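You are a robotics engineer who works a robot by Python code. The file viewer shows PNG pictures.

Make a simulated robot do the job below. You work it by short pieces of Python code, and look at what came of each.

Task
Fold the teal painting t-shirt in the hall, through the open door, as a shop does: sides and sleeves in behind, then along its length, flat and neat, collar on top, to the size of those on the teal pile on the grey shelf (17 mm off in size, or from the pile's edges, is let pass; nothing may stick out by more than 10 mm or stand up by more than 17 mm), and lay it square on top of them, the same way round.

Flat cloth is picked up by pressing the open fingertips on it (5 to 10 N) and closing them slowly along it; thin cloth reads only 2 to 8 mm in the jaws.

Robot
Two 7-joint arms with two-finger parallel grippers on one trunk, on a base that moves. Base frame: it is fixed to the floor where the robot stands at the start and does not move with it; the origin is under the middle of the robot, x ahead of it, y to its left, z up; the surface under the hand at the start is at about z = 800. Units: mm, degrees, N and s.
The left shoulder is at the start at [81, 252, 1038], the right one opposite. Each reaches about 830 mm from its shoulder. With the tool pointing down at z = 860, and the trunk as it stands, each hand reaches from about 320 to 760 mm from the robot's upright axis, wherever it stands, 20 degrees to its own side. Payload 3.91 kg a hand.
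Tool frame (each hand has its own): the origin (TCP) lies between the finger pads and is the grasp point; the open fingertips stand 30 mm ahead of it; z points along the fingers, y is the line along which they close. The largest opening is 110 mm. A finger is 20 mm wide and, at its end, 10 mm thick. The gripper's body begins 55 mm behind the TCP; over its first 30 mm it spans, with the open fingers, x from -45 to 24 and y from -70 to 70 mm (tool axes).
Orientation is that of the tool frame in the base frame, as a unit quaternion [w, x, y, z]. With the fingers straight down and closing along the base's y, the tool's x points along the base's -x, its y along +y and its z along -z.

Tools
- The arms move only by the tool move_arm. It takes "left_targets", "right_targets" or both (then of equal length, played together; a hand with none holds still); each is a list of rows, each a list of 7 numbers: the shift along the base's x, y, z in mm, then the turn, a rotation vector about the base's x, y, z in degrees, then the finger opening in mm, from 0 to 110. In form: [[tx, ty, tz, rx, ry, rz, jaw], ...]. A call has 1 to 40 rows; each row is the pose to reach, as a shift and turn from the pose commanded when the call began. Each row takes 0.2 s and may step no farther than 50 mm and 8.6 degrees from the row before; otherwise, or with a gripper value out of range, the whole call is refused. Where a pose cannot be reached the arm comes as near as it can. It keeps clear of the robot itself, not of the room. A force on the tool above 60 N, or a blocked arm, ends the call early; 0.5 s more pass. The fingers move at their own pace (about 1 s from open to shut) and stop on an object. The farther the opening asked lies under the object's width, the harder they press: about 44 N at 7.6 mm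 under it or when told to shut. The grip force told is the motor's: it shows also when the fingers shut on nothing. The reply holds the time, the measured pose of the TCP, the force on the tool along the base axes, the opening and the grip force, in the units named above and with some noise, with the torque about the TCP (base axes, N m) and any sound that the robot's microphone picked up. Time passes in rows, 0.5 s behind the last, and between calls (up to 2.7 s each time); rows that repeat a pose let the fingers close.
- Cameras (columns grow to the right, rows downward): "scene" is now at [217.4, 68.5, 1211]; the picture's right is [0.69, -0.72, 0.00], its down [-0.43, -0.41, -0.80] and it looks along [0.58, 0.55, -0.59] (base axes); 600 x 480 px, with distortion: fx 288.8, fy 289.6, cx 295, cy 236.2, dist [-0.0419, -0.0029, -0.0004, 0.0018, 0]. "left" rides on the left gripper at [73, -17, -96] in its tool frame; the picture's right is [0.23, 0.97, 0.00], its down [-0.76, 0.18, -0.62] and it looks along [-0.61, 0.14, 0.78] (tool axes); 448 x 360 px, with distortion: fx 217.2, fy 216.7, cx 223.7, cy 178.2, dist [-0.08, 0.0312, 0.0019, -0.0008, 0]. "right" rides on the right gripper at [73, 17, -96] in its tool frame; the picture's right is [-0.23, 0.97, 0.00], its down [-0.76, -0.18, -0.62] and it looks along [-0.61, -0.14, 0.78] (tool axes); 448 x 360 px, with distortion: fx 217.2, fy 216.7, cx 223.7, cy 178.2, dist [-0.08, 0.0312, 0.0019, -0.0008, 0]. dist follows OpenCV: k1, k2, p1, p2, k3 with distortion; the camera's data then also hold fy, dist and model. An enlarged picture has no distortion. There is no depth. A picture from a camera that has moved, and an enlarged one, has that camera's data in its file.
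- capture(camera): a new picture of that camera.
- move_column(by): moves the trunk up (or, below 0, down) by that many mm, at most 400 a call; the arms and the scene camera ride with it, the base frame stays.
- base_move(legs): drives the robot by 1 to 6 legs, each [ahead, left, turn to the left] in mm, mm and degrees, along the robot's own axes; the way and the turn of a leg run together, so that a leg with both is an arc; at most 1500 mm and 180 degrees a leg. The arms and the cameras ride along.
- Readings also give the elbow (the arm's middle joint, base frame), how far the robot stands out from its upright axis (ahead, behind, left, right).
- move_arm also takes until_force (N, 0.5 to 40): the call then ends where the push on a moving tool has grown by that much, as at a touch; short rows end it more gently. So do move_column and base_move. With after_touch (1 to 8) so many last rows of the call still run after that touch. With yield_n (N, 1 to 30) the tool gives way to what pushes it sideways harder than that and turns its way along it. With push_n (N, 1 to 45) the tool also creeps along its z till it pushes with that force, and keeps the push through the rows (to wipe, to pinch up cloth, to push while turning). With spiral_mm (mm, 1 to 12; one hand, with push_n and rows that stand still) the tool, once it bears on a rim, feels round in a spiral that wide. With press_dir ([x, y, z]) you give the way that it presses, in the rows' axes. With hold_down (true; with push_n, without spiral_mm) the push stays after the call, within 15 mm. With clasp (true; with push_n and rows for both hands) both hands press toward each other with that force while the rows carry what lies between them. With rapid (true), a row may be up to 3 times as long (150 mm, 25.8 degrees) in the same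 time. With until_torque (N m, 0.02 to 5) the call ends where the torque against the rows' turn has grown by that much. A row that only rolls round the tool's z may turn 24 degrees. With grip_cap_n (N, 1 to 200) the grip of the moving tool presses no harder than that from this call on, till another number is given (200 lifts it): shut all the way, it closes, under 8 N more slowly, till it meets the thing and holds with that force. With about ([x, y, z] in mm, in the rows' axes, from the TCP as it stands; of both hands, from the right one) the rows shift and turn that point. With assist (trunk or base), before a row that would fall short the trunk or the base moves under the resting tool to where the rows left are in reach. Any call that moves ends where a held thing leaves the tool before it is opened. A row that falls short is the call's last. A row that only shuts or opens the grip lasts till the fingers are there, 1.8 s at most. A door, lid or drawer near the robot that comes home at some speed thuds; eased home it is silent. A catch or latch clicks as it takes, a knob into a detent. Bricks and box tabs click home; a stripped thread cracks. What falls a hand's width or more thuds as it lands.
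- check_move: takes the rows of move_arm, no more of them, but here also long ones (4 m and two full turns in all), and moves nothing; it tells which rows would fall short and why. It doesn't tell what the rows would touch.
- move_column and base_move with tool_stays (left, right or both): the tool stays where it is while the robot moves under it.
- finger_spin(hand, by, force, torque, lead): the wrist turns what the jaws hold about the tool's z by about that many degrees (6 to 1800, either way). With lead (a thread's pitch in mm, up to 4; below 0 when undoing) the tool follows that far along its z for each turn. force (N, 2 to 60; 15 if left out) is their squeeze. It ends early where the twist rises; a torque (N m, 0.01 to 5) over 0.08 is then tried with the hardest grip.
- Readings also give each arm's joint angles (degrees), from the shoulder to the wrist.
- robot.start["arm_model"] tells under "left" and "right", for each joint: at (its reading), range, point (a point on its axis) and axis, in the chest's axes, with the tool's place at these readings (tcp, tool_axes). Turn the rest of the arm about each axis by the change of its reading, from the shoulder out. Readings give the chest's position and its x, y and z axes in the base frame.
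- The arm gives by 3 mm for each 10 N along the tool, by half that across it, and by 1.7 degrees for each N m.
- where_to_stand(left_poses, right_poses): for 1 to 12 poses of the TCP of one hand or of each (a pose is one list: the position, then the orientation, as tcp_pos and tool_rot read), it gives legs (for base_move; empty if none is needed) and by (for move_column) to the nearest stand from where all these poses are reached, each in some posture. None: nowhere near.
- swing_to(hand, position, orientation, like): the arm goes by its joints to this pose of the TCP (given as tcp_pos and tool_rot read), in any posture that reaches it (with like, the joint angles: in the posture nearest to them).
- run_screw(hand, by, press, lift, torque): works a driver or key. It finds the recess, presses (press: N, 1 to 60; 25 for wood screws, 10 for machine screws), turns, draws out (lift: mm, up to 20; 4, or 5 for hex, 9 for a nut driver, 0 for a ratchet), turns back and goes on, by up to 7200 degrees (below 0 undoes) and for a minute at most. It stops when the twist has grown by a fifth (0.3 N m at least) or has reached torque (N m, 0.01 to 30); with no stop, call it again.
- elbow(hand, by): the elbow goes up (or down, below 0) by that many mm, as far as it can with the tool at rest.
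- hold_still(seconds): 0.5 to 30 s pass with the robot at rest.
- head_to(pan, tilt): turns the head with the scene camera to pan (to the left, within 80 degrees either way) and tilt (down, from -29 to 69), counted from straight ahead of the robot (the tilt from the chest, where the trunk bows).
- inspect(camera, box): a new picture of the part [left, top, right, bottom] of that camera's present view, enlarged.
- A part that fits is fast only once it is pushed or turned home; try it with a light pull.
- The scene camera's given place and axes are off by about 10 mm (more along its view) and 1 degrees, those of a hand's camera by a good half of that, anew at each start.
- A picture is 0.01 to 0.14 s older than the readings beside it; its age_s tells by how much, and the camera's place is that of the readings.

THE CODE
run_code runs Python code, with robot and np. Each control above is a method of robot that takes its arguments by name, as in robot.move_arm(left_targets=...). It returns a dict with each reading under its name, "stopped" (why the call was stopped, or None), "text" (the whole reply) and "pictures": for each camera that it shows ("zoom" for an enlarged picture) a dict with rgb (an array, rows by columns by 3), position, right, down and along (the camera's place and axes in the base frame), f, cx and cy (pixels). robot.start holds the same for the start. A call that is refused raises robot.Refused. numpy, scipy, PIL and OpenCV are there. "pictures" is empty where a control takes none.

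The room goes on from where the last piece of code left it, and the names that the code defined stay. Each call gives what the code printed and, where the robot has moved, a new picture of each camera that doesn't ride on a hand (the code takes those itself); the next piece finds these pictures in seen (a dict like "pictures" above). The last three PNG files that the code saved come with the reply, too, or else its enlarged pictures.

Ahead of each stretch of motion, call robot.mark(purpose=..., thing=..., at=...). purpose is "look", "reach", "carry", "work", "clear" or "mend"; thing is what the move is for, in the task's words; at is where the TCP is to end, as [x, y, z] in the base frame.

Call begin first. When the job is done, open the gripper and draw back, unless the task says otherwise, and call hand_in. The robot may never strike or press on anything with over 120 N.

Request:
begin()

```text
The code runs in /workdir/runs/start0.
time_s: 0.0
left_tcp_pos: [271.2, 374.7, 1057.8]
left_tool_rot: [-0.003, -0.001, 1.0, 0.0]
left_wrist_force: [0.0, 0.0, 0.0]
left_ft_torque: [0.0, 0.0, 0.0]
left_width: 109.9
left_grasp_force: 0.1
left_joint angles: [66.0, 124.9, -1.9, 133.5, 134.8, -92.5, 33.6]
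left_elbow: [5.1, 526.0, 1213.9]
right_tcp_pos: [364.8, 10.4, 1049.4]
right_tool_rot: [-0.001, 0.0, 1.0, -0.002]
right_wrist_force: [0.0, 0.0, 0.0]
right_ft_torque: [0.0, 0.0, 0.0]
right_width: 109.9
right_grasp_force: 0.1
right_joint angles: [150.5, 12.3, -81.2, 105.3, -60.6, 96.4, -83.3]
right_elbow: [374.9, -294.0, 1191.8]
trunk travel left (down, up): [-299.0, 215.0]
robot x, y, heading: [-3.6, 3.5, -0.2]
stands out: [450.0, 320.0, 600.0, 350.0]
chest position: [63.9, -0.2, 1049.1]
chest axes: [[0.8325, 0.0, -0.554], [0.0, 1.0, 0.0], [0.554, 0.0, 0.8325]]
head pan, tilt: [43.6, 36.5]
at 0 s; pictures: scene
```

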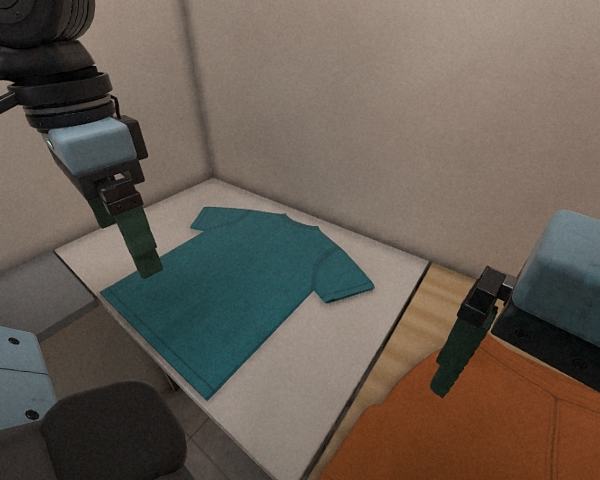

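```python
import os, json
print(os.getcwd())
for k,v in robot.start.items():
    if k not in ('pictures','text'): print(k, v)
print({k:{a:b for a,b in v.items() if a!='rgb'} for k,v in robot.start['pictures'].items()})
print([m for m in dir(robot) if not m.startswith('_')])
from PIL import Image
def save(p,name,scale=1):
    im=Image.fromarray(p['rgb'] if isinstance(p,dict) else p)
    if scale!=1: im=im.resize((int(im.width*scale),int(im.height*scale)),Image.LANCZOS)
    im.save(name)
r=robot.capture(camera='left'); save(r['pictures']['left'],'l.png',2)
r=robot.capture(camera='right'); save(r['pictures']['right'],'r.png',2)
r=robot.capture(camera='scene'); save(r['pictures']['scene'],'s.png',2)
print(r['text'])
```

```text
/workdir/runs/start0
stopped None
time_s 0.0
left_tcp_pos [271.2, 374.7, 1057.8]
left_tool_rot [-0.003, -0.001, 1.0, 0.0]
left_wrist_force [0.0, 0.0, 0.0]
left_ft_torque [0.0, 0.0, 0.0]
left_width 109.9
left_grasp_force 0.1
left_joint angles [66.0, 124.9, -1.9, 133.5, 134.8, -92.5, 33.6]
left_elbow [5.1, 526.0, 1213.9]
right_tcp_pos [364.8, 10.4, 1049.4]
right_tool_rot [-0.001, 0.0, 1.0, -0.002]
right_wrist_force [0.0, 0.0, 0.0]
right_ft_torque [0.0, 0.0, 0.0]
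right_width 109.9
right_grasp_force 0.1
right_joint angles [150.5, 12.3, -81.2, 105.3, -60.6, 96.4, -83.3]
right_elbow [374.9, -294.0, 1191.8]
trunk travel left (down, up) [-299.0, 215.0]
robot x, y, heading [-3.6, 3.5, -0.2]
stands out [450.0, 320.0, 600.0, 350.0]
chest position [63.9, -0.2, 1049.1]
chest axes [[0.8325, 0.0, -0.554], [0.0, 1.0, 0.0], [0.554, 0.0, 0.8325]]
head pan, tilt [43.6, 36.5]
arm_model {'left': {'at': [66.01, 124.88, -1.88, 133.46, 134.84, -92.51, 33.59], 'range': [[-66.0, 170.0], [-23.0, 147.0], [-147.0, 147.0], [2.0, 144.0], [-164.0, 164.0], [-115.0, 115.0], [-172.0, 172.0]], 'point': [[20.0, 182.0, 0.0], [20.0, 252.0, 0.0], [-32.2, 333.9, 23.2], [-141.0, 525.6, 104.4], [-77.4, 489.7, 176.8], [63.0, 374.7, 280.2], [93.3, 374.7, 234.2]], 'axis': [[0.0, -1.0, 0.0], [0.4065, 0.0, 0.9136], [0.5225, -0.8203, -0.2325], [0.7357, 0.5716, -0.3632], [-0.6722, 0.5506, -0.4949], [-0.46, -0.8344, -0.3036], [-0.5502, -0.0005, 0.8351]], 'slides': [False, False, False, False, False, False, False], 'tcp': [167.6, 374.7, 121.5], 'tool_axes': [[-0.8351, -0.0026, -0.5502], [-0.0024, 1.0, -0.001], [0.5502, 0.0005, -0.8351]]}, 'right': {'at': [150.47, 12.26, -81.17, 105.28, -60.59, 96.43, -83.33], 'range': [[-66.0, 170.0], [-23.0, 147.0], [-147.0, 147.0], [2.0, 144.0], [-164.0, 164.0], [-115.0, 115.0], [-172.0, 172.0]], 'point': [[20.0, -182.0, 0.0], [20.0, -252.0, 0.0], [68.1, -273.2, 84.9], [179.4, -293.7, 290.7], [177.8, -195.2, 319.8], [145.2, 11.1, 325.0], [175.6, 10.8, 279.2]], 'axis': [[0.0, -1.0, 0.0], [0.8701, 0.0, -0.4929], [0.4817, -0.2124, 0.8502], [-0.8758, -0.1499, 0.4587], [-0.1559, 0.9875, 0.0251], [-0.8279, -0.1168, -0.5485], [0.5528, -0.005, -0.8333]], 'slides': [False, False, False, False, False, False, False], 'tcp': [250.2, 10.2, 166.7], 'tool_axes':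 [[-0.8333, -0.0007, -0.5528], [0.0022, 1.0, -0.0046], [0.5528, -0.005, -0.8333]]}}
{'scene': {'position': array([ 217.4,   68.5, 1211. ]), 'right': array([ 0.6897, -0.7241,  0.    ]), 'down': array([-0.4303, -0.4099, -0.8043]), 'along': array([ 0.5824,  0.5547, -0.5942]), 'f': 288.8, 'cx': 295.0, 'cy': 236.2, 'fy': 289.6, 'dist': array([-0.0419, -0.0029, -0.0004,  0.0018,  0.    ]), 'model': 'radial', 'age_s': 0.054}, 'right': {'position': array([ 292.3,   28. , 1146.2]), 'right': array([ 0.226 ,  0.9741, -0.0053]), 'down': array([ 0.7623, -0.1734,  0.6235]), 'along': array([ 0.6065, -0.145 , -0.7818]), 'f': 217.2, 'cx': 223.7, 'cy': 178.2, 'fy': 216.7, 'dist': array([-0.08  ,  0.0312,  0.0019, -0.0008,  0.    ]), 'model': 'radial', 'age_s': 0.053}, 'left': {'position': array([ 197.8,  358. , 1153. ]), 'right': array([-0.2303,  0.9732,  0.0015]), 'down': array([0.7637, 0.1797, 0.62  ]), 'along': array([ 0.6031,  0.144 , -0.7846]), 'f': 217.2, 'cx': 223.7, 'cy': 178.2, 'fy': 216.7, 'dist': array([-0.08  ,  0.0312,  0.0019, -0.0008,  0.    ]), 'model': 'radial', 'age_s': 0.046}}
['Refused', 'start']
taken
at 0 s; pictures: l.png, r.png, s.png
```

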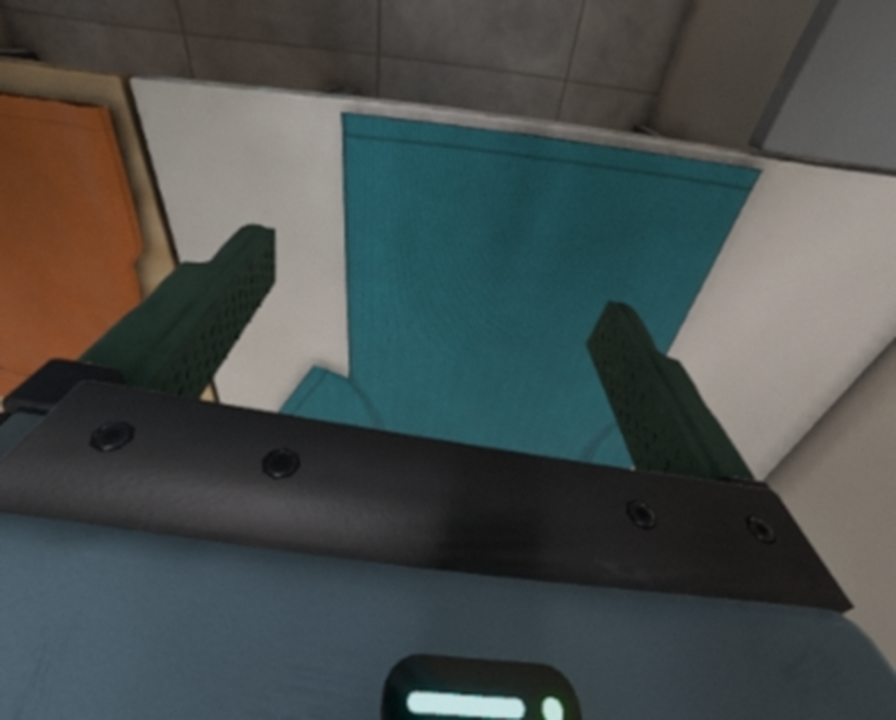

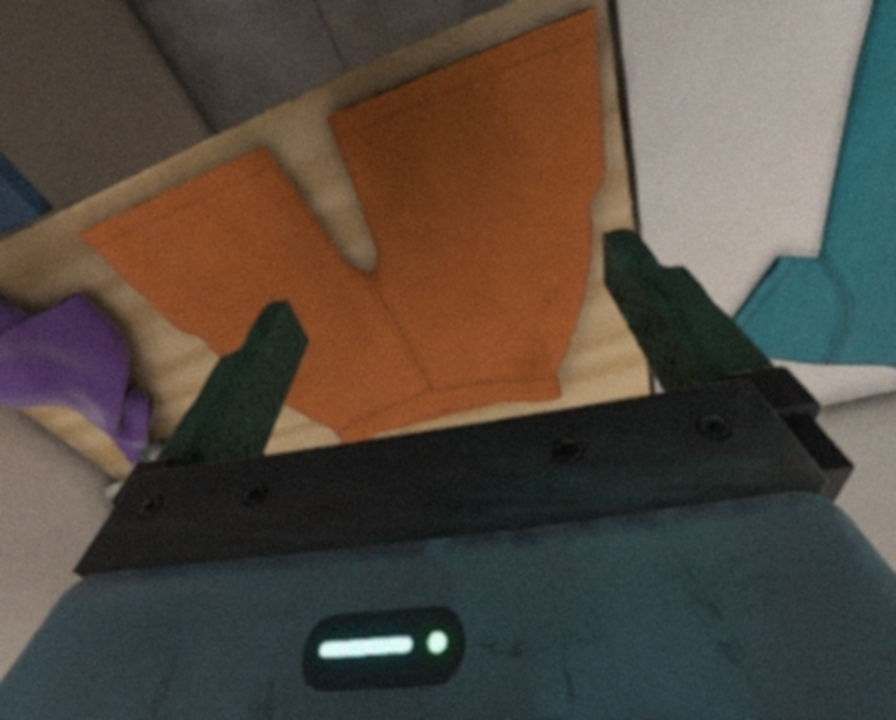

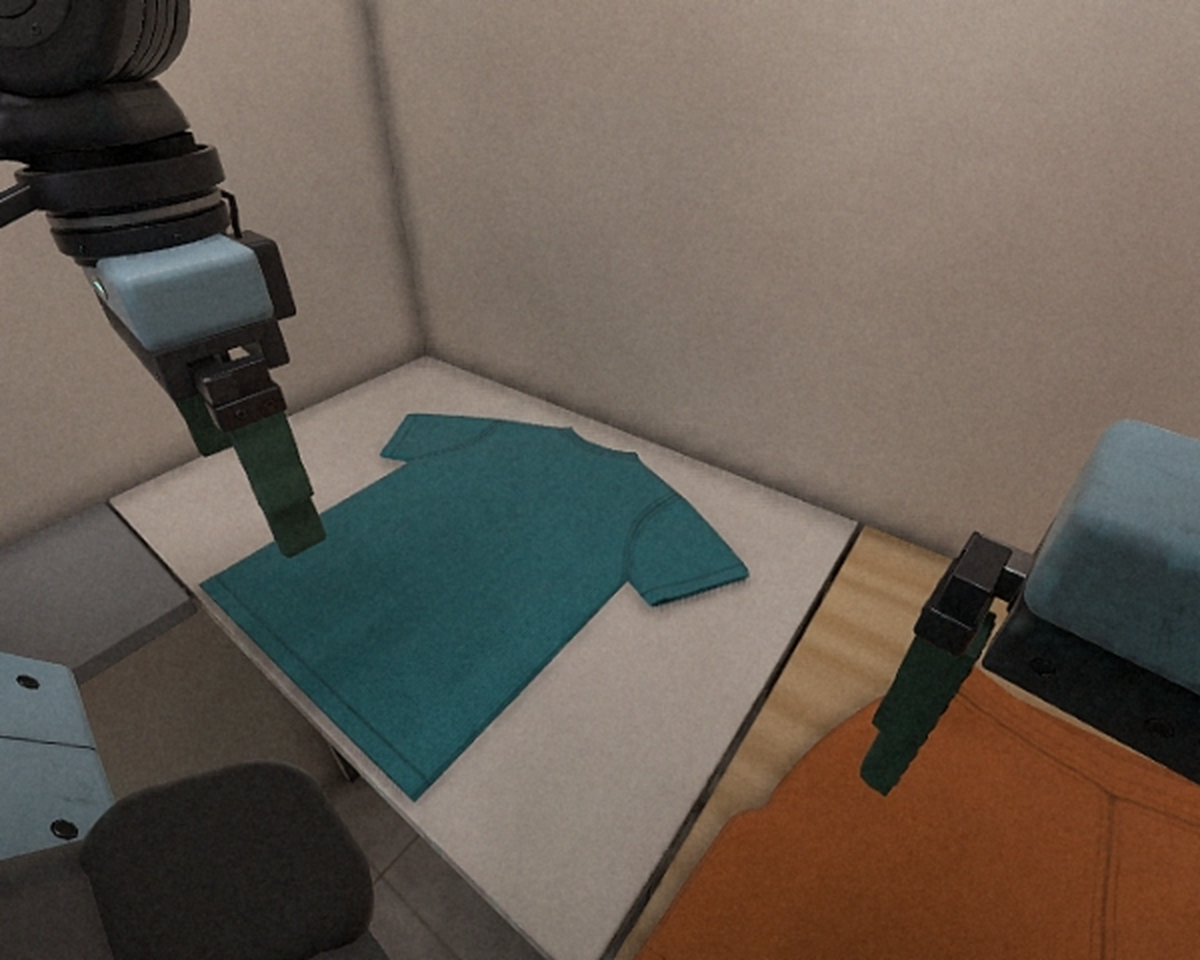

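```python
robot.mark(purpose="look", thing="grey shelf with the teal pile", at=[271,375,1058])
r=robot.head_to(pan=80,tilt=25); print(r['text'])
r=robot.capture(camera='scene'); P1=r['pictures']['scene']; save(P1,'s1.png',2)
print({a:b for a,b in P1.items() if a!='rgb'})
```

```text
time_s: 1.6
left_tcp_pos: [271.2, 374.8, 1057.8]
left_tool_rot: [-0.003, -0.001, 1.0, 0.0]
left_wrist_force: [0.1, -0.1, 0.0]
left_ft_torque: [0.01, 0.02, 0.0]
left_width: 109.9
left_grasp_force: 0.0
left_joint angles: [66.0, 124.9, -1.9, 133.5, 134.8, -92.5, 33.6]
left_elbow: [5.1, 526.0, 1213.9]
right_tcp_pos: [364.8, 10.3, 1049.4]
right_tool_rot: [-0.001, 0.0, 1.0, -0.002]
right_wrist_force: [0.1, 0.1, -0.1]
right_ft_torque: [-0.01, 0.01, 0.0]
right_width: 109.9
right_grasp_force: 0.1
right_joint angles: [150.5, 12.3, -81.2, 105.3, -60.6, 96.4, -83.3]
right_elbow: [374.9, -294.0, 1191.8]
trunk travel left (down, up): [-299.0, 215.0]
robot x, y, heading: [-3.6, 3.5, -0.2]
stands out: [450.0, 320.0, 600.0, 350.0]
chest position: [63.9, -0.2, 1049.1]
chest axes: [[0.8325, 0.0, -0.554], [0.0, 1.0, 0.0], [0.554, 0.0, 0.8325]]
head pan, tilt: [80.0, 25.1]
{'position': array([ 163.9,  104.1, 1231.5]), 'right': array([ 0.9847, -0.1745,  0.    ]), 'down': array([-0.074 , -0.4174, -0.9057]), 'along': array([ 0.158 ,  0.8918, -0.4239]), 'f': 288.8, 'cx': 295.0, 'cy': 236.2, 'fy': 289.6, 'dist': array([-0.0419, -0.0029, -0.0004,  0.0018,  0.    ]), 'model': 'radial', 'age_s': 0.042}
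at 2 s; pictures: scene, s1.png
```

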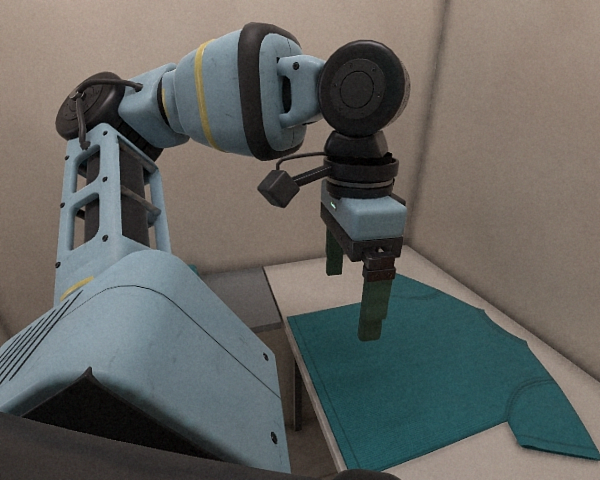

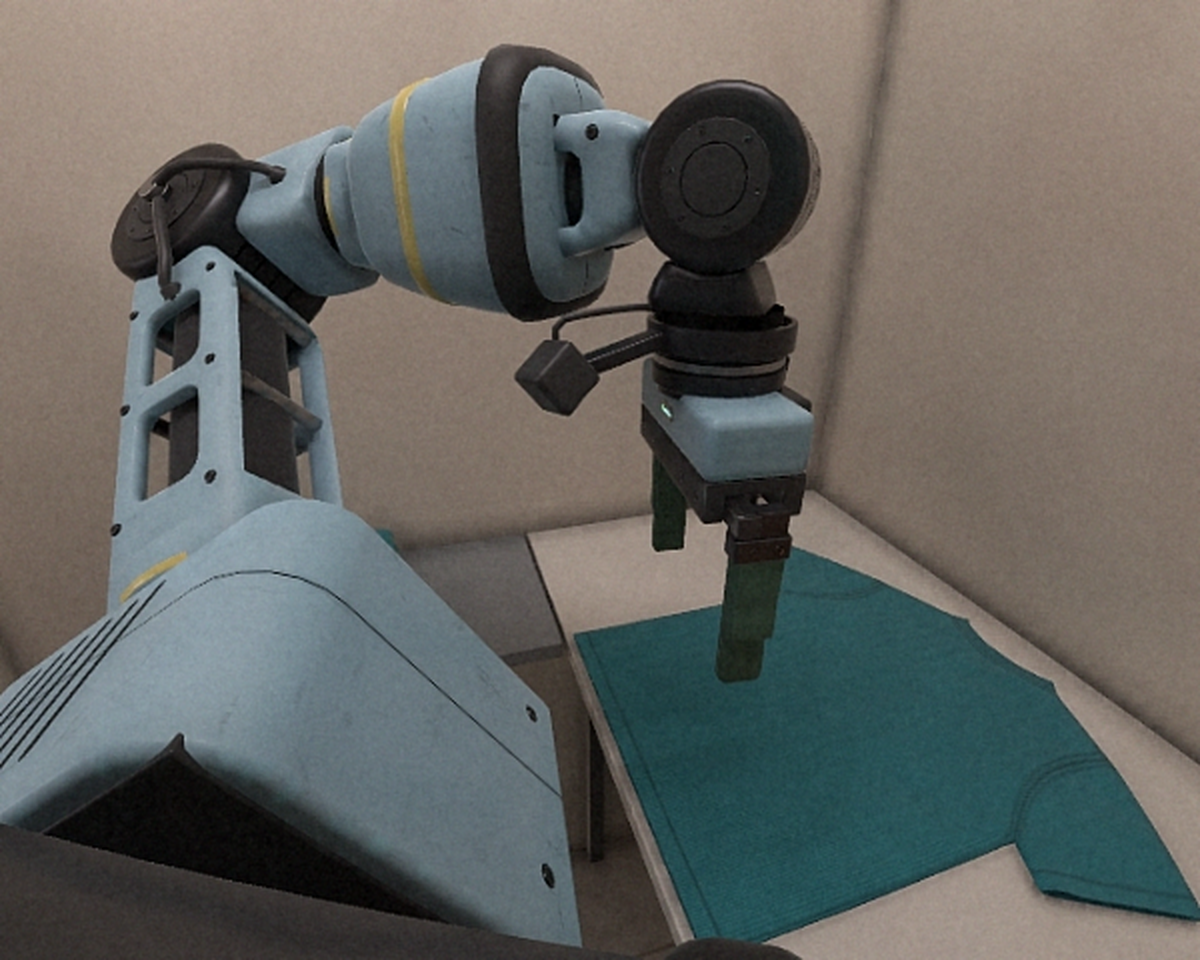

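```python
robot.mark(purpose="look", thing="the open door and the hall", at=[365,10,1049])
r=robot.head_to(pan=-80,tilt=20)
r=robot.capture(camera='scene'); P2=r['pictures']['scene']; save(P2,'s2.png',2)
print({a:b for a,b in P2.items() if a!='rgb'})
```

```text
{'position': array([ 164. , -105.7, 1240.8]), 'right': array([-0.9849, -0.1733,  0.    ]), 'down': array([-0.0595,  0.3384, -0.9391]), 'along': array([ 0.1628, -0.9249, -0.3436]), 'f': 288.8, 'cx': 295.0, 'cy': 236.2, 'fy': 289.6, 'dist': array([-0.0419, -0.0029, -0.0004,  0.0018,  0.    ]), 'model': 'radial', 'age_s': 0.025}
at 4 s; pictures: scene, s2.png
```

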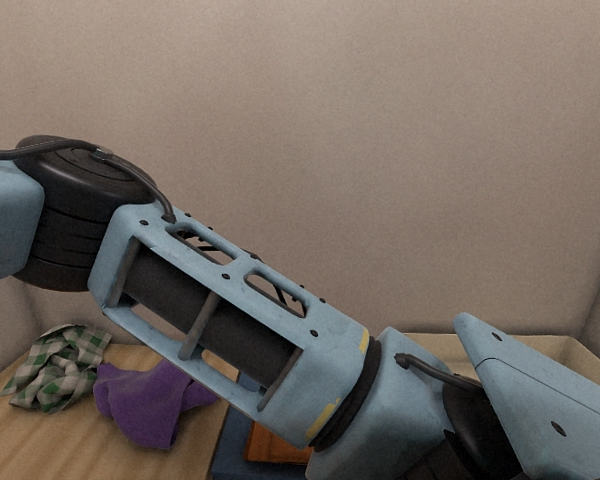

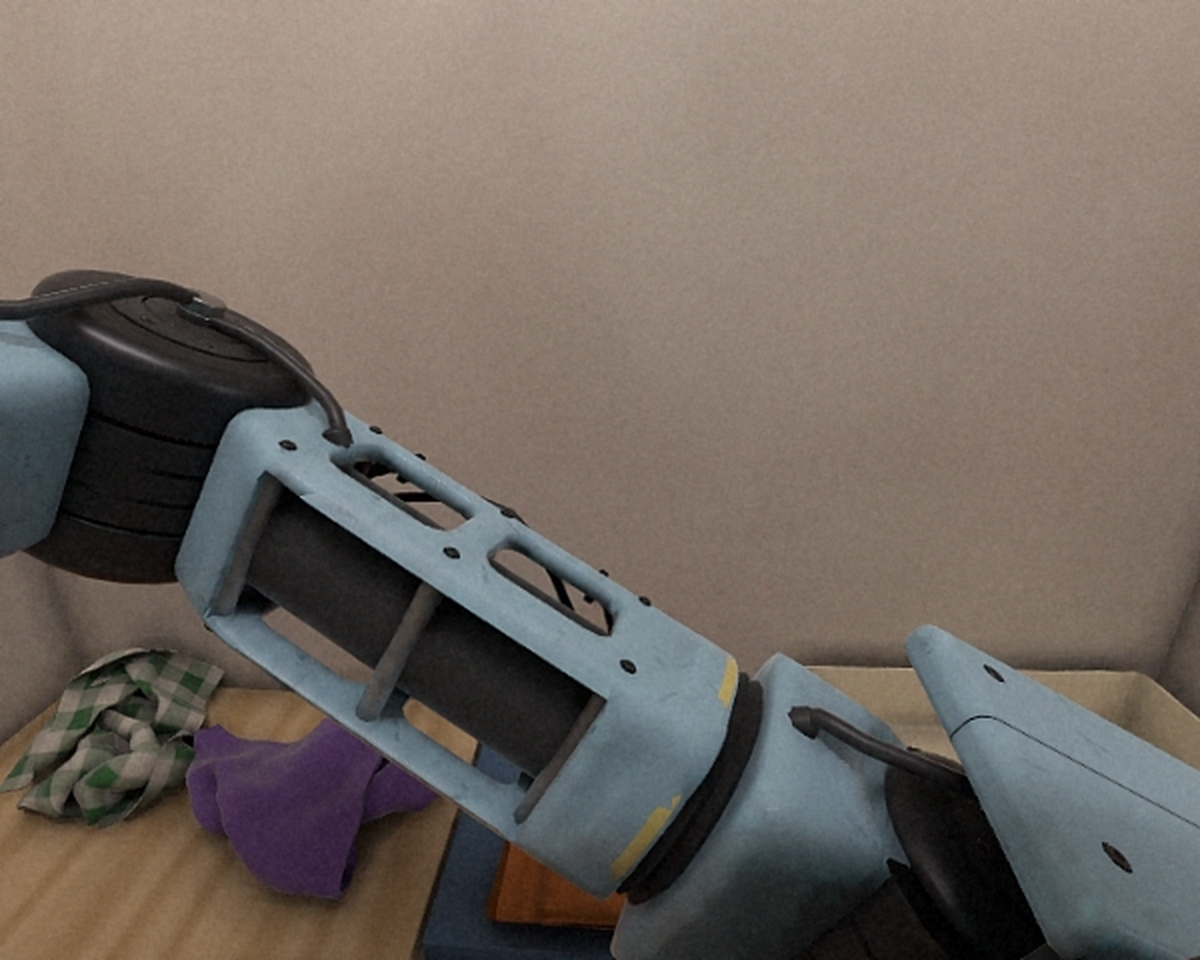

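```python
import cv2
def ray(P,u,v):
    K=np.array([[P['f'],0,P['cx']],[0,P.get('fy',P['f']),P['cy']],[0,0,1]])
    d=P.get('dist',None)
    if d is None: d=np.zeros(5)
    n=cv2.undistortPointsIter(np.array([[[u,v]]],float),K,np.array(d,float),None,None,(cv2.TERM_CRITERIA_COUNT|cv2.TERM_CRITERIA_EPS,50,1e-9))[0,0]
    w=np.array(P['right'])*n[0]+np.array(P['down'])*n[1]+np.array(P['along'])
    return np.array(P['position'],float),w/np.linalg.norm(w)
def bp(P,u,v,z=800):
    o,w=ray(P,u,v); return o+w*(z-o[2])/w[2]
def proj(P,X):
    X=np.atleast_2d(np.array(X,float))-np.array(P['position'])
    c=np.stack([X@np.array(P['right']),X@np.array(P['down']),X@np.array(P['along'])],1)
    x=c[:,0]/c[:,2]; y=c[:,1]/c[:,2]
    d=P.get('dist',None)
    if d is None: d=np.zeros(5)
    r2=x*x+y*y
    f=1+d[0]*r2+d[1]*r2*r2+d[4]*r2**3
    xd=x*f+2*d[2]*x*y+d[3]*(r2+2*x*x); yd=y*f+d[2]*(r2+2*y*y)+2*d[3]*x*y
    out=np.stack([P['f']*xd+P['cx'],P.get('fy',P['f'])*yd+P['cy']],1)
    out[(c[:,2]<=1)|(r2>3.2)]=-1e4
    return out
def tri(obs):
    A=np.zeros((3,3));b=np.zeros(3);L=[]
    for P,u,v in obs:
        o,w=ray(P,u,v); M=np.eye(3)-np.outer(w,w); A+=M;b+=M@o;L.append((o,M))
    X=np.linalg.solve(A,b)
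    return X,[float(np.linalg.norm(M@(X-o))) for o,M in L]
np.set_printoptions(precision=1,suppress=True,linewidth=150)
P0=robot.start['pictures']['scene']; PL0=robot.start['pictures']['left']; PR0=robot.start['pictures']['right']
for n,(u,v) in dict(tblcornerfar=(427,356),tblnearleft=(108,500),tblfarright=(860,521),hemL=(200,584),hemR=(415,800),slvR1=(748,574),slvR2=(652,605),pitR=(628,580),colR=(636,454),colL=(571,428),slvL1=(409,414),slvL2=(381,456),pitL=(408,462)).items():
    print(n,bp(P0,u/2,v/2))
print(tri([(P0,100,292),(PL0,380.5,85)]), tri([(P0,207.5,400),(PL0,171,56)]))
print('P2',bp(P2,1150/2,672/2),bp(P2,40,345),bp(P2,240,370), bp(P2,210,479))
print('P1',bp(P1,527/2,534/2),bp(P1,565/2,645/2),bp(P1,400/2,550/2))
```

```text
tblcornerfar [668.2 871.5 800. ]
tblnearleft [193.2 821.8 800. ]
tblfarright [757.7 179.6 800. ]
hemL [227.7 600.9 800. ]
hemR [264.  279.1 800. ]
slvR1 [606.1 227.  800. ]
slvR2 [511.7 270.5 800. ]
pitR [520.  306.5 800. ]
colR [687.9 437.2 800. ]
colL [674.8 539.3 800. ]
slvL1 [544.9 729.6 800. ]
slvL2 [464.3 665.9 800. ]
pitL [480.8 629.7 800. ]
(array([228.6, 654.6, 758.5]), [0.06694285710062804, 0.06694285710062929]) (array([267.8, 291.2, 776.9]), [1.102837814951304, 1.1028378149512739])
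P2 [-390.6 -735.7  800. ] [ 814.9 -493.8  800. ] [ 347.2 -518.5  800. ] [ 320.9 -323.8  800. ]
P1 [199.2 822.5 800. ] [221.6 585.  800. ] [ 23.  809.9 800. ]
at 4 s; pictures: none, as the robot has not moved
```

```python
def topview(P,z,x0,x1,y0,y1,s=1.0,grid=100,ang=0,org=(0,0)):
    # image: up=+x', left=+y' in a frame turned by ang about org
    xs=np.arange(x1,x0,-1/s); ys=np.arange(y1,y0,-1/s)
    Y,X=np.meshgrid(ys,xs)
    c,sn=np.cos(np.radians(ang)),np.sin(np.radians(ang))
    pts=np.stack([org[0]+c*X.ravel()-sn*Y.ravel(),org[1]+sn*X.ravel()+c*Y.ravel(),np.full(X.size,z)],1)
    uv=proj(P,pts).reshape(X.shape+(2,)).astype(np.float32)
    im=cv2.remap(np.ascontiguousarray(P['rgb']),uv[...,0],uv[...,1],cv2.INTER_CUBIC)
    if grid:
        ov=im.copy()
        for x in np.arange(np.ceil(x0/grid)*grid,x1,grid):
            r_=int(round((x1-x)*s)); cv2.line(ov,(0,r_),(im.shape[1],r_),(255,255,0),1)
        for y in np.arange(np.ceil(y0/grid)*grid,y1,grid):
            c_=int(round((y1-y)*s)); cv2.line(ov,(c_,0),(c_,im.shape[0]),(255,255,0),1)
        im=cv2.addWeighted(im,0.7,ov,0.3,0)
        for x in np.arange(np.ceil(x0/grid)*grid,x1,grid):
            cv2.putText(im,str(int(x)),(2,int((x1-x)*s)-2),0,0.4,(255,255,0),1)
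        for y in np.arange(np.ceil(y0/grid)*grid,y1,grid):
            cv2.putText(im,str(int(y)),(int((y1-y)*s)+2,12),0,0.4,(255,255,0),1)
    return im
a=topview(P0,780,-600,900,-800,1000,0.5); b=topview(P1,780,-600,900,-800,1000,0.5); c=topview(P2,780,-600,900,-800,1000,0.5)
d=topview(PL0,780,-600,900,-800,1000,0.5); e=topview(PR0,780,-600,900,-800,1000,0.5)
save(np.hstack([a,b]),'a.png'); save(np.hstack([d,e]),'b.png'); save(c,'c.png')
print(ray(P2,592,315),ray(P1,3,325))
```

```text
(array([ 164. , -105.7, 1240.8]), array([-0.6, -0.7, -0.4])) (array([ 163.9,  104.1, 1231.5]), array([-0.6,  0.6, -0.5]))
at 4 s; pictures: a.png, b.png, c.png
```

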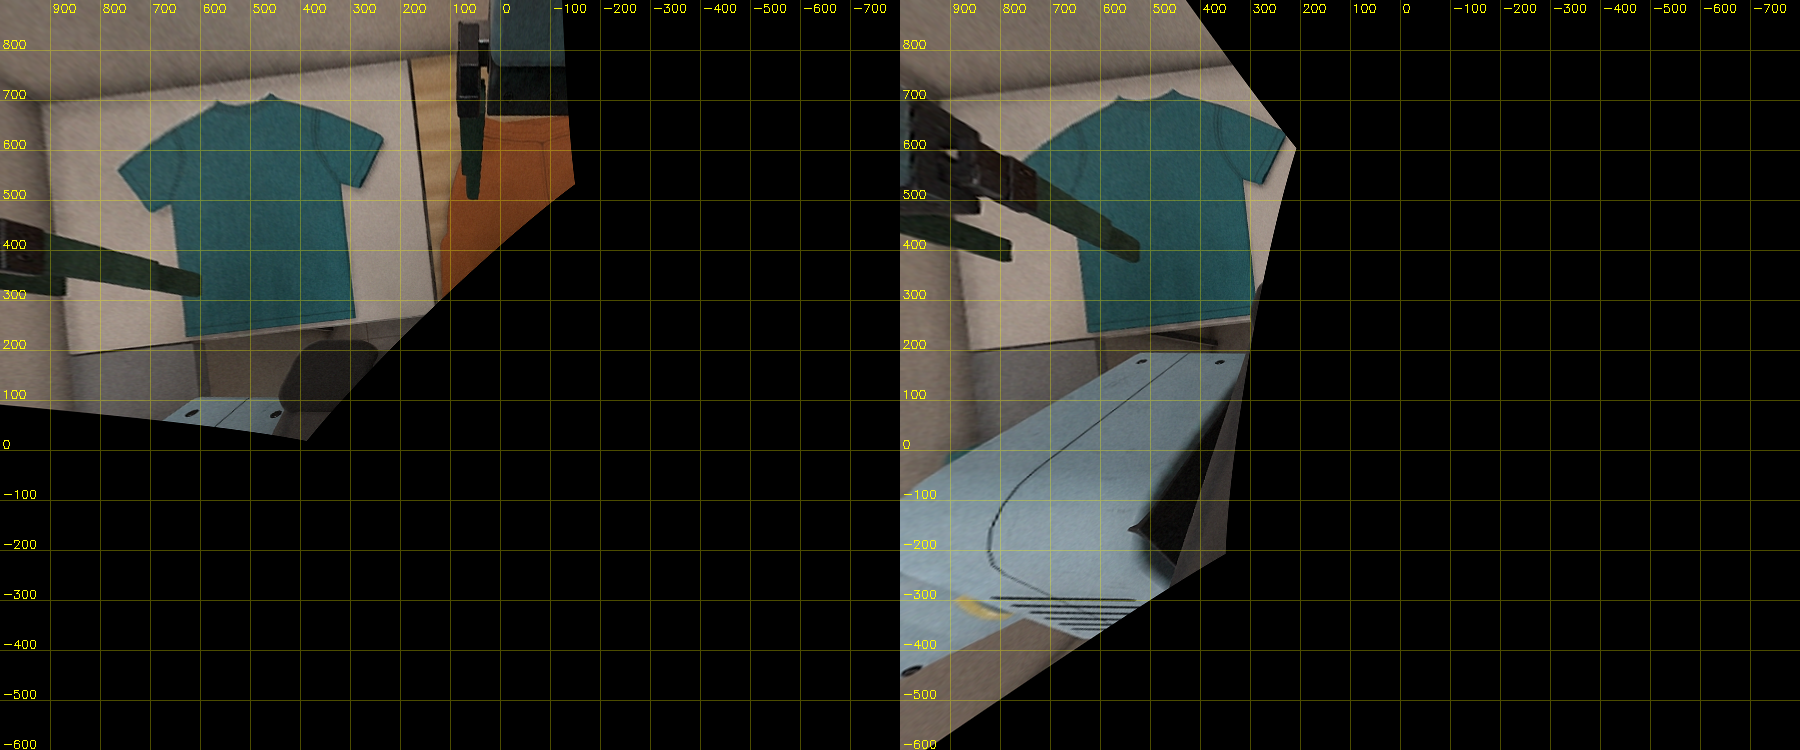

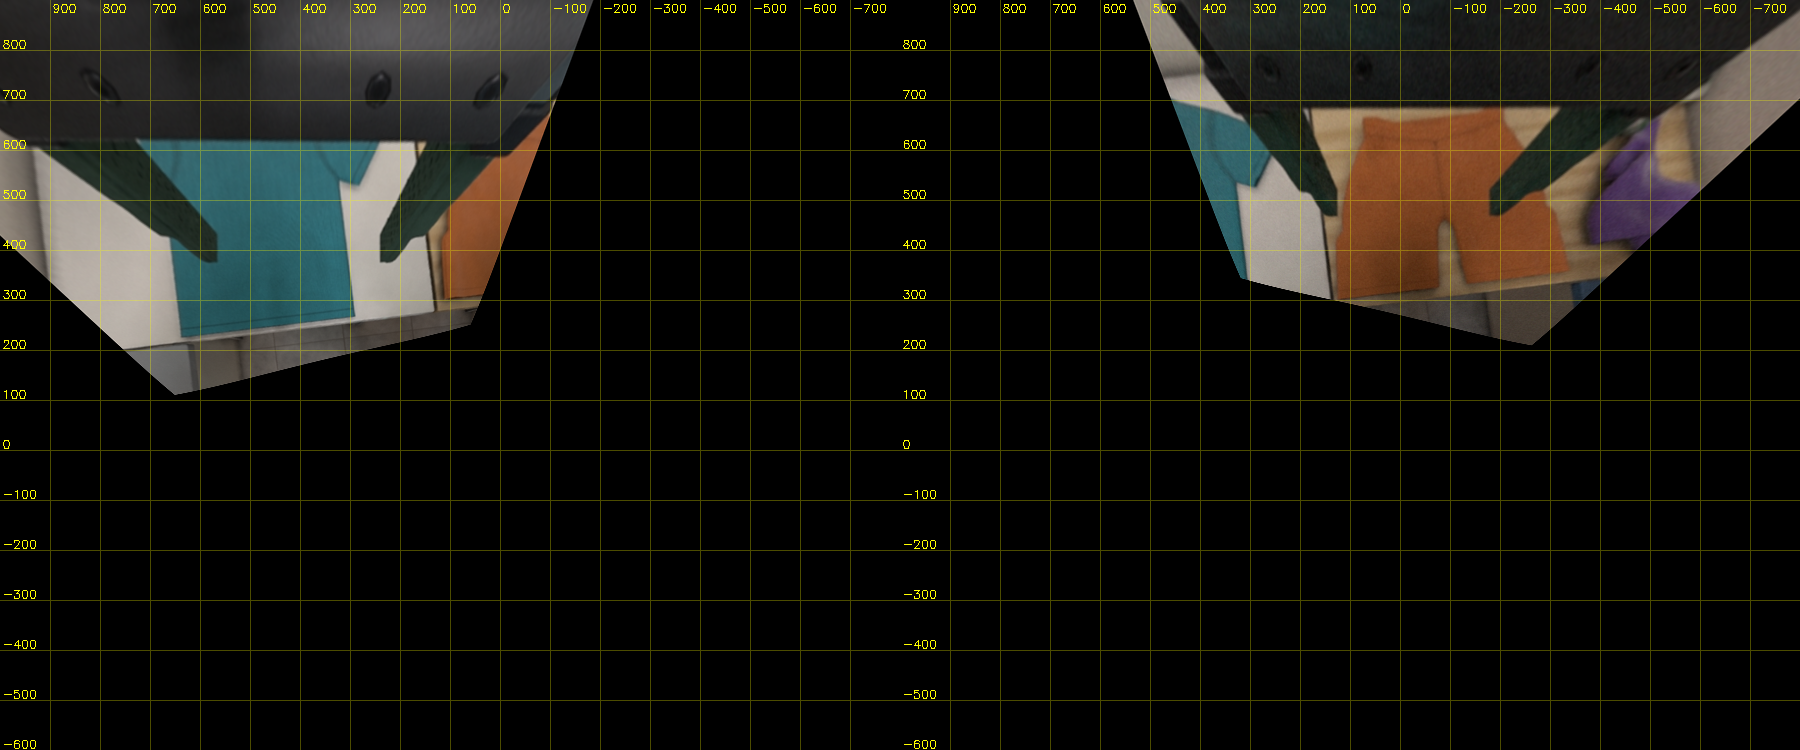

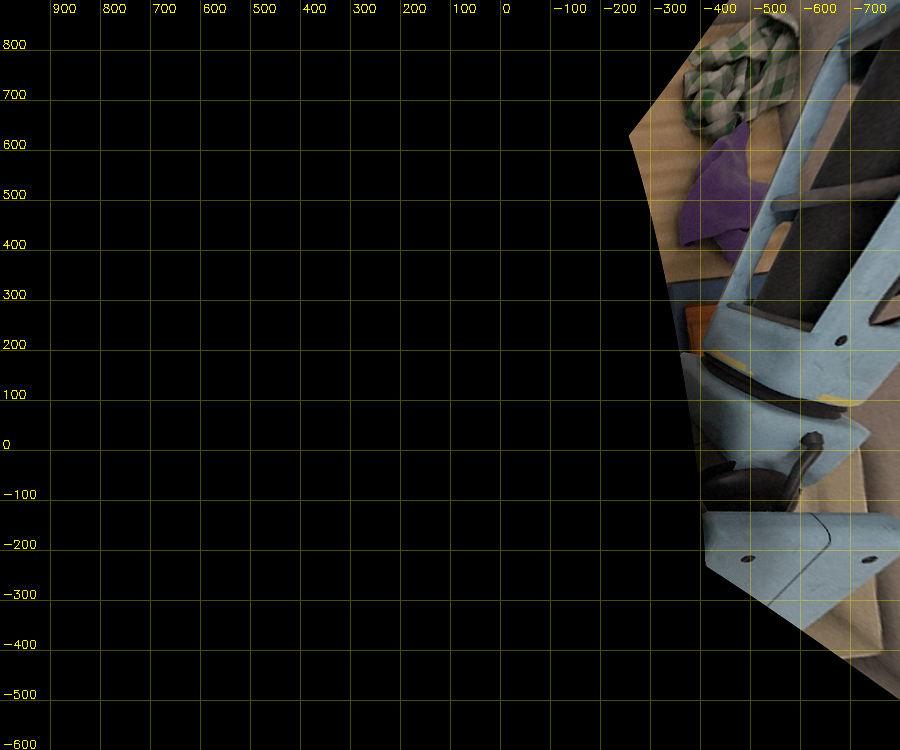

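```python
robot.mark(purpose="look", thing="floor between the table and the grey shelf", at=[271,375,1058])
r=robot.head_to(pan=35,tilt=69)
r=robot.capture(camera='scene'); P3=r['pictures']['scene']; 
g=lambda im,ga=0.6:(255*(im/255.)**ga).astype(np.uint8)
save(g(P3['rgb']),'s3.png',2)
np.set_printoptions(precision=3)
print({a:b for a,b in P3.items() if a!='rgb'})
print(ray(P2,592,315),ray(P1,3,325))
np.set_printoptions(precision=1)
```

```text
{'position': array([ 226.1,    3.3, 1181.6]), 'right': array([ 0.041, -0.999,  0.   ]), 'down': array([-0.818, -0.034, -0.574]), 'along': array([ 0.573,  0.024, -0.819]), 'f': 288.8, 'cx': 295.0, 'cy': 236.2, 'fy': 289.6, 'dist': array([-0.042, -0.003, -0.   ,  0.002,  0.   ]), 'model': 'radial', 'age_s': 0.044}
(array([ 164. , -105.7, 1240.8]), array([-0.614, -0.676, -0.409])) (array([ 163.9,  104.1, 1231.5]), array([-0.617,  0.626, -0.478]))
at 6 s; pictures: scene, s3.png
```

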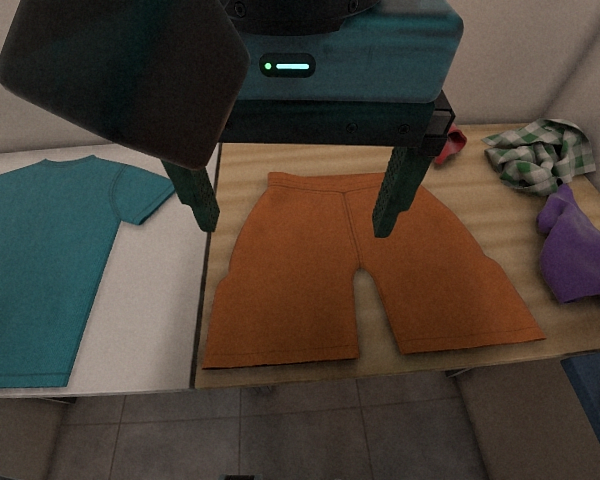

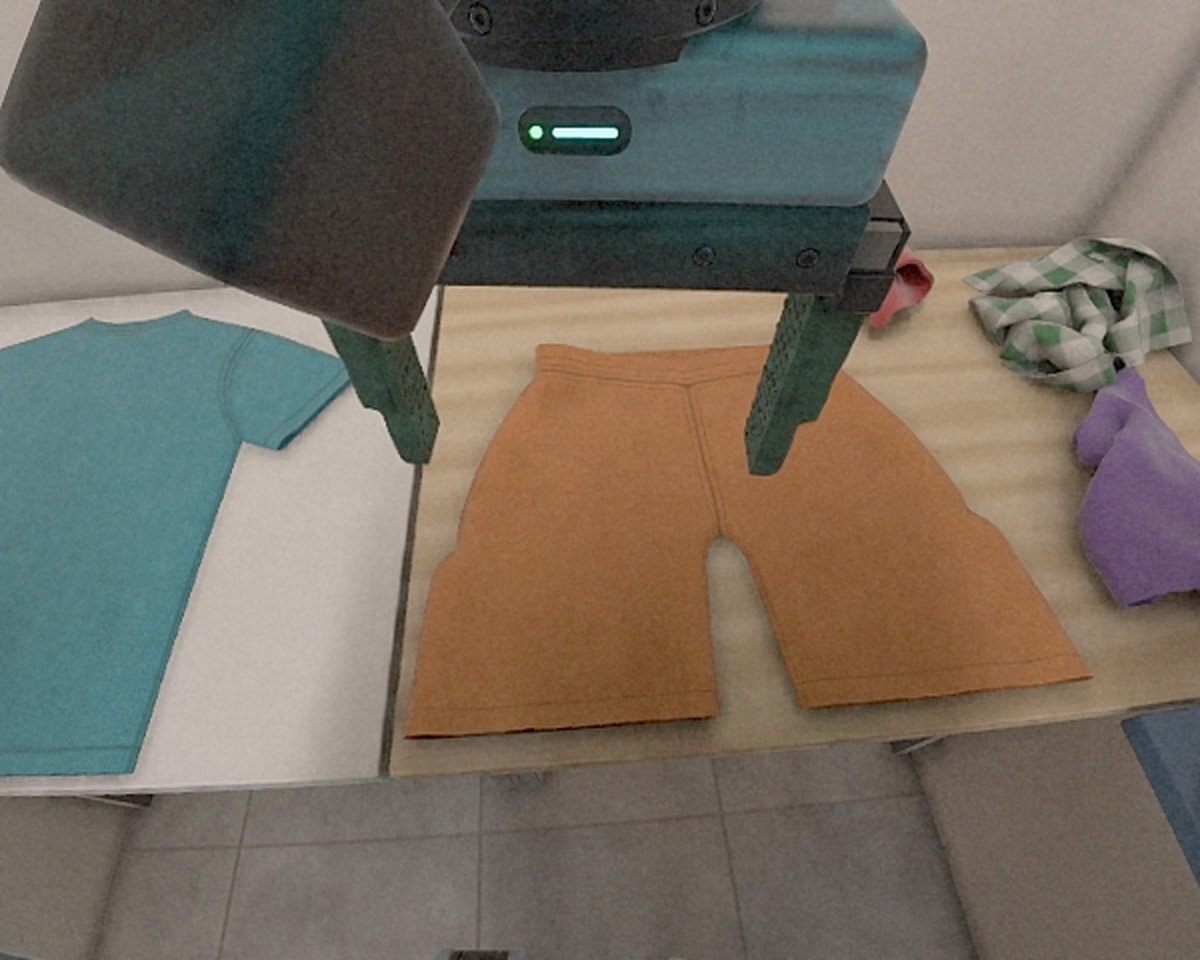

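```python
print(r.keys()); print(r['text'])
c=robot.check_move(left_targets=[[0,0,0,0,0,0,110]]); print(c['text'])
def room(p):
    a=np.radians(-6.5); p=np.array(p,float); return np.array([np.cos(a)*p[0]-np.sin(a)*p[1],np.sin(a)*p[0]+np.cos(a)*p[1],p[2]])
for n,(u,v,z) in dict(legL=(150,803,0),legR=(895,752,0),legM=(520,775,0),wallL1=(125,830,0),wallL2=(95,950,0),wallR1=(915,760,0),wallR2=(975,950,0),base=(480,952,250),blue1=(1122,720,780),blue2=(1199,880,780),tbl1=(5,790,780),tbl2=(1195,698,780)).items():
    p=bp(P3,u/2,v/2,z); print(n,p,room(p))
r=robot.capture(camera='right'); save(r['pictures']['right'],'r.png',2)
print({a:b for a,b in r['pictures']['right'].items() if a!='rgb'})
```

```text
dict_keys(['stopped', 'text', 'taken', 'pictures'])
taken
every row is in reach
legL [275.8 820.9   0. ] [366.9 784.4   0. ]
legR [ 431.3 -566.3    0. ] [ 364.4 -611.5    0. ]
legM [367.7 139.    0. ] [381.1  96.5   0. ]
wallL1 [228.3 849.8   0. ] [323.1 818.5   0. ]
wallL2 [ 47.2 826.5   0. ] [140.5 815.9   0. ]
wallR1 [ 417.9 -601.3    0. ] [ 347.1 -644.8    0. ]
wallR2 [ 125.2 -630.9    0. ] [  53. -641.    0.]
base [128.1 140.6 250. ] [143.2 125.2 250. ]
blue1 [ 317.5 -353.3  780. ] [ 275.4 -386.9  780. ]
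blue2 [ 222.5 -363.8  780. ] [ 179.9 -386.6  780. ]
tbl1 [240.3 385.1 780. ] [282.4 355.4 780. ]
tbl2 [ 332.1 -415.4  780. ] [ 282.9 -450.3  780. ]
{'position': array([ 292.3,   28. , 1146.3]), 'right': array([ 0.2,  1. , -0. ]), 'down': array([ 0.8, -0.2,  0.6]), 'along': array([ 0.6, -0.1, -0.8]), 'f': 217.2, 'cx': 223.7, 'cy': 178.2, 'fy': 216.7, 'dist': array([-0.1,  0. ,  0. , -0. ,  0. ]), 'model': 'radial', 'age_s': 0.043}
at 6 s; pictures: scene, r.png
```

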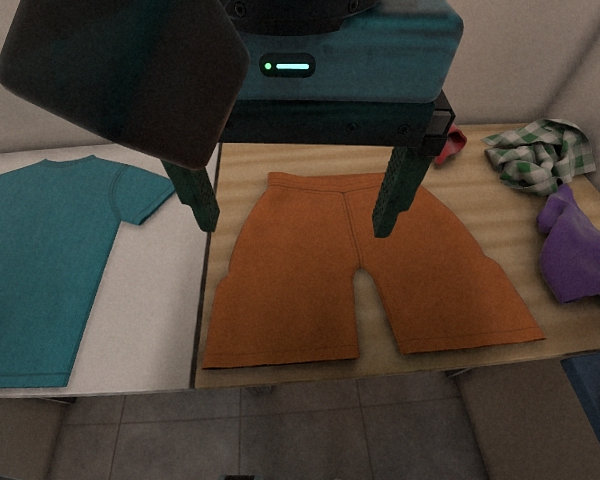

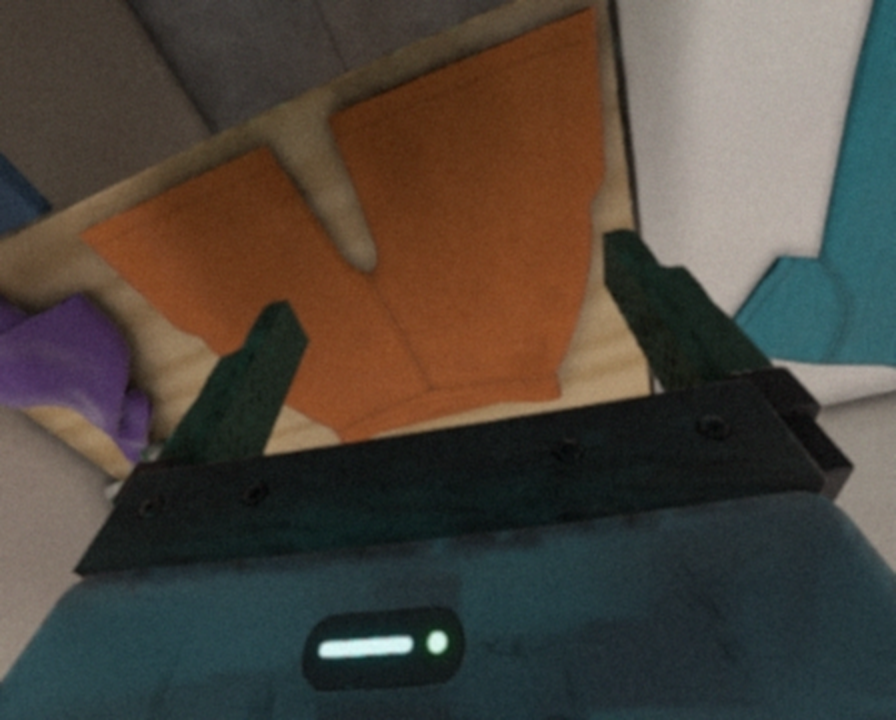

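```python
from scipy.spatial.transform import Rotation as Rot, Slerp
import time
S={k:v for k,v in robot.start.items() if k not in('pictures','text','arm_model')}
LOG=[]
def upd(r,show=True):
    for k,v in r.items():
        if k not in('pictures','text'): S[k]=v
    LOG.append({k:v for k,v in r.items() if k!='pictures'})
    if show:
        print('t',r.get('time_s'),'stopped:',r.get('stopped'))
        for h in('left','right'):
            if h+'_tcp_pos' in r: print(' ',h,r[h+'_tcp_pos'],r[h+'_tool_rot'],'F',r[h+'_wrist_force'],'w',r[h+'_width'],'g',r[h+'_grasp_force'],'elb',r[h+'_elbow'],'q',r[h+'_joint angles'])
        print('  base',r.get('robot x, y, heading'),'out',r.get('stands out'),'chest',r.get('chest position'),'head',r.get('head pan, tilt'))
        known=('time_s','left_','right_','trunk travel','robot x','stands out','chest ','head pan')
        for l in r['text'].split('\n'):
            if not l.startswith(known): print('  >>',l)
    return r
def q2R(q): return Rot.from_quat([q[1],q[2],q[3],q[0]])
def R2q(R): q=R.as_quat(); return [float(q[3]),float(q[0]),float(q[1]),float(q[2])]
RDOWN=Rot.from_matrix(np.diag([-1.,1,-1]))
def Rz(a): return Rot.from_euler('z',a,degrees=True)
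def Ry(a): return Rot.from_euler('y',a,degrees=True)
def Rx(a): return Rot.from_euler('x',a,degrees=True)
def cur(h): return np.array(S[h+'_tcp_pos'],float),q2R(S[h+'_tool_rot'])
def torows(h,poses,start=None):
    p0,R0=start if start is not None else cur(h)
    return [[*map(float,np.array(p)-p0),*map(float,(R*R0.inv()).as_rotvec(degrees=True)),float(j)] for p,R,j in poses]
def ease(n):
    t=np.arange(1,n+1)/n
    return 0.5*t+0.5*(1-np.cos(np.pi*t))/2
def seg(a,b,n,e=True):
    ts=ease(n) if e else np.arange(1,n+1)/n
    sl=Slerp([0,1],Rot.concatenate([a[1],b[1]]))
    return [(np.array(a[0])*(1-t)+np.array(b[0])*t,sl(min(t,1.0)),a[2]*(1-t)+b[2]*t) for t in ts]
def nsteps(a,b,mm=45,deg=8):
    return max(1,int(np.ceil(1.3*max(np.linalg.norm(np.array(a[0])-b[0])/mm,np.degrees((b[1]*a[1].inv()).magnitude())/deg))))
a=(*cur('right'),110); b=(np.array([520,-240,985.]),Rz(-20)*RDOWN,60)
rows=torows('right',seg(a,b,nsteps(a,b)))
print(robot.check_move(right_targets=rows)['text'])
robot.mark(purpose="reach", thing="teal t-shirt", at=[520,-240,985])
upd(robot.move_arm(right_targets=rows))
robot.mark(purpose="look", thing="floor between the table and the grey shelf", at=[520,-240,985])
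upd(robot.head_to(pan=10,tilt=69))
P4=robot.capture(camera='scene')['pictures']['scene']; save(g(P4['rgb']),'s4.png',2)
```

```text
every row is in reach
t 8.7 stopped: None
  left [271.1, 374.8, 1057.7] [-0.003, -0.001, 1.0, 0.0] F [0.0, 0.2, 0.0] w 109.9 g 0.0 elb [5.1, 525.9, 1214.9] q [66.0, 124.8, -1.9, 133.5, 134.8, -92.4, 33.6]
  right [519.6, -240.6, 984.7] [0.002, 0.174, 0.985, 0.0] F [0.2, 0.2, -0.1] w 59.8 g 0.0 elb [322.0, -471.0, 1113.0] q [140.6, 46.0, -89.7, 99.7, -76.2, 100.1, -105.1]
  base [-3.6, 3.5, -0.2] out [570.0, 320.0, 600.0, 540.0] chest [64.0, 0.1, 1049.9] head [2.4, 55.0]
  >> right joints allow a turn about the tool's z of: [280.0, -60.0]
t 9.9 stopped: None
  left [271.2, 374.7, 1057.8] [-0.003, -0.001, 1.0, 0.0] F [0.2, -0.1, 0.0] w 109.9 g 0.0 elb [5.1, 525.9, 1214.9] q [66.0, 124.8, -1.9, 133.5, 134.8, -92.4, 33.6]
  right [519.6, -240.3, 984.8] [0.002, 0.174, 0.985, 0.0] F [-0.1, 0.1, 0.0] w 59.8 g 0.0 elb [322.9, -470.1, 1113.1] q [140.6, 46.0, -89.7, 99.7, -76.3, 100.1, -105.0]
  base [-3.6, 3.5, -0.2] out [570.0, 320.0, 600.0, 540.0] chest [64.0, 0.0, 1049.9] head [10.0, 68.8]
at 10 s; pictures: scene, s4.png
```

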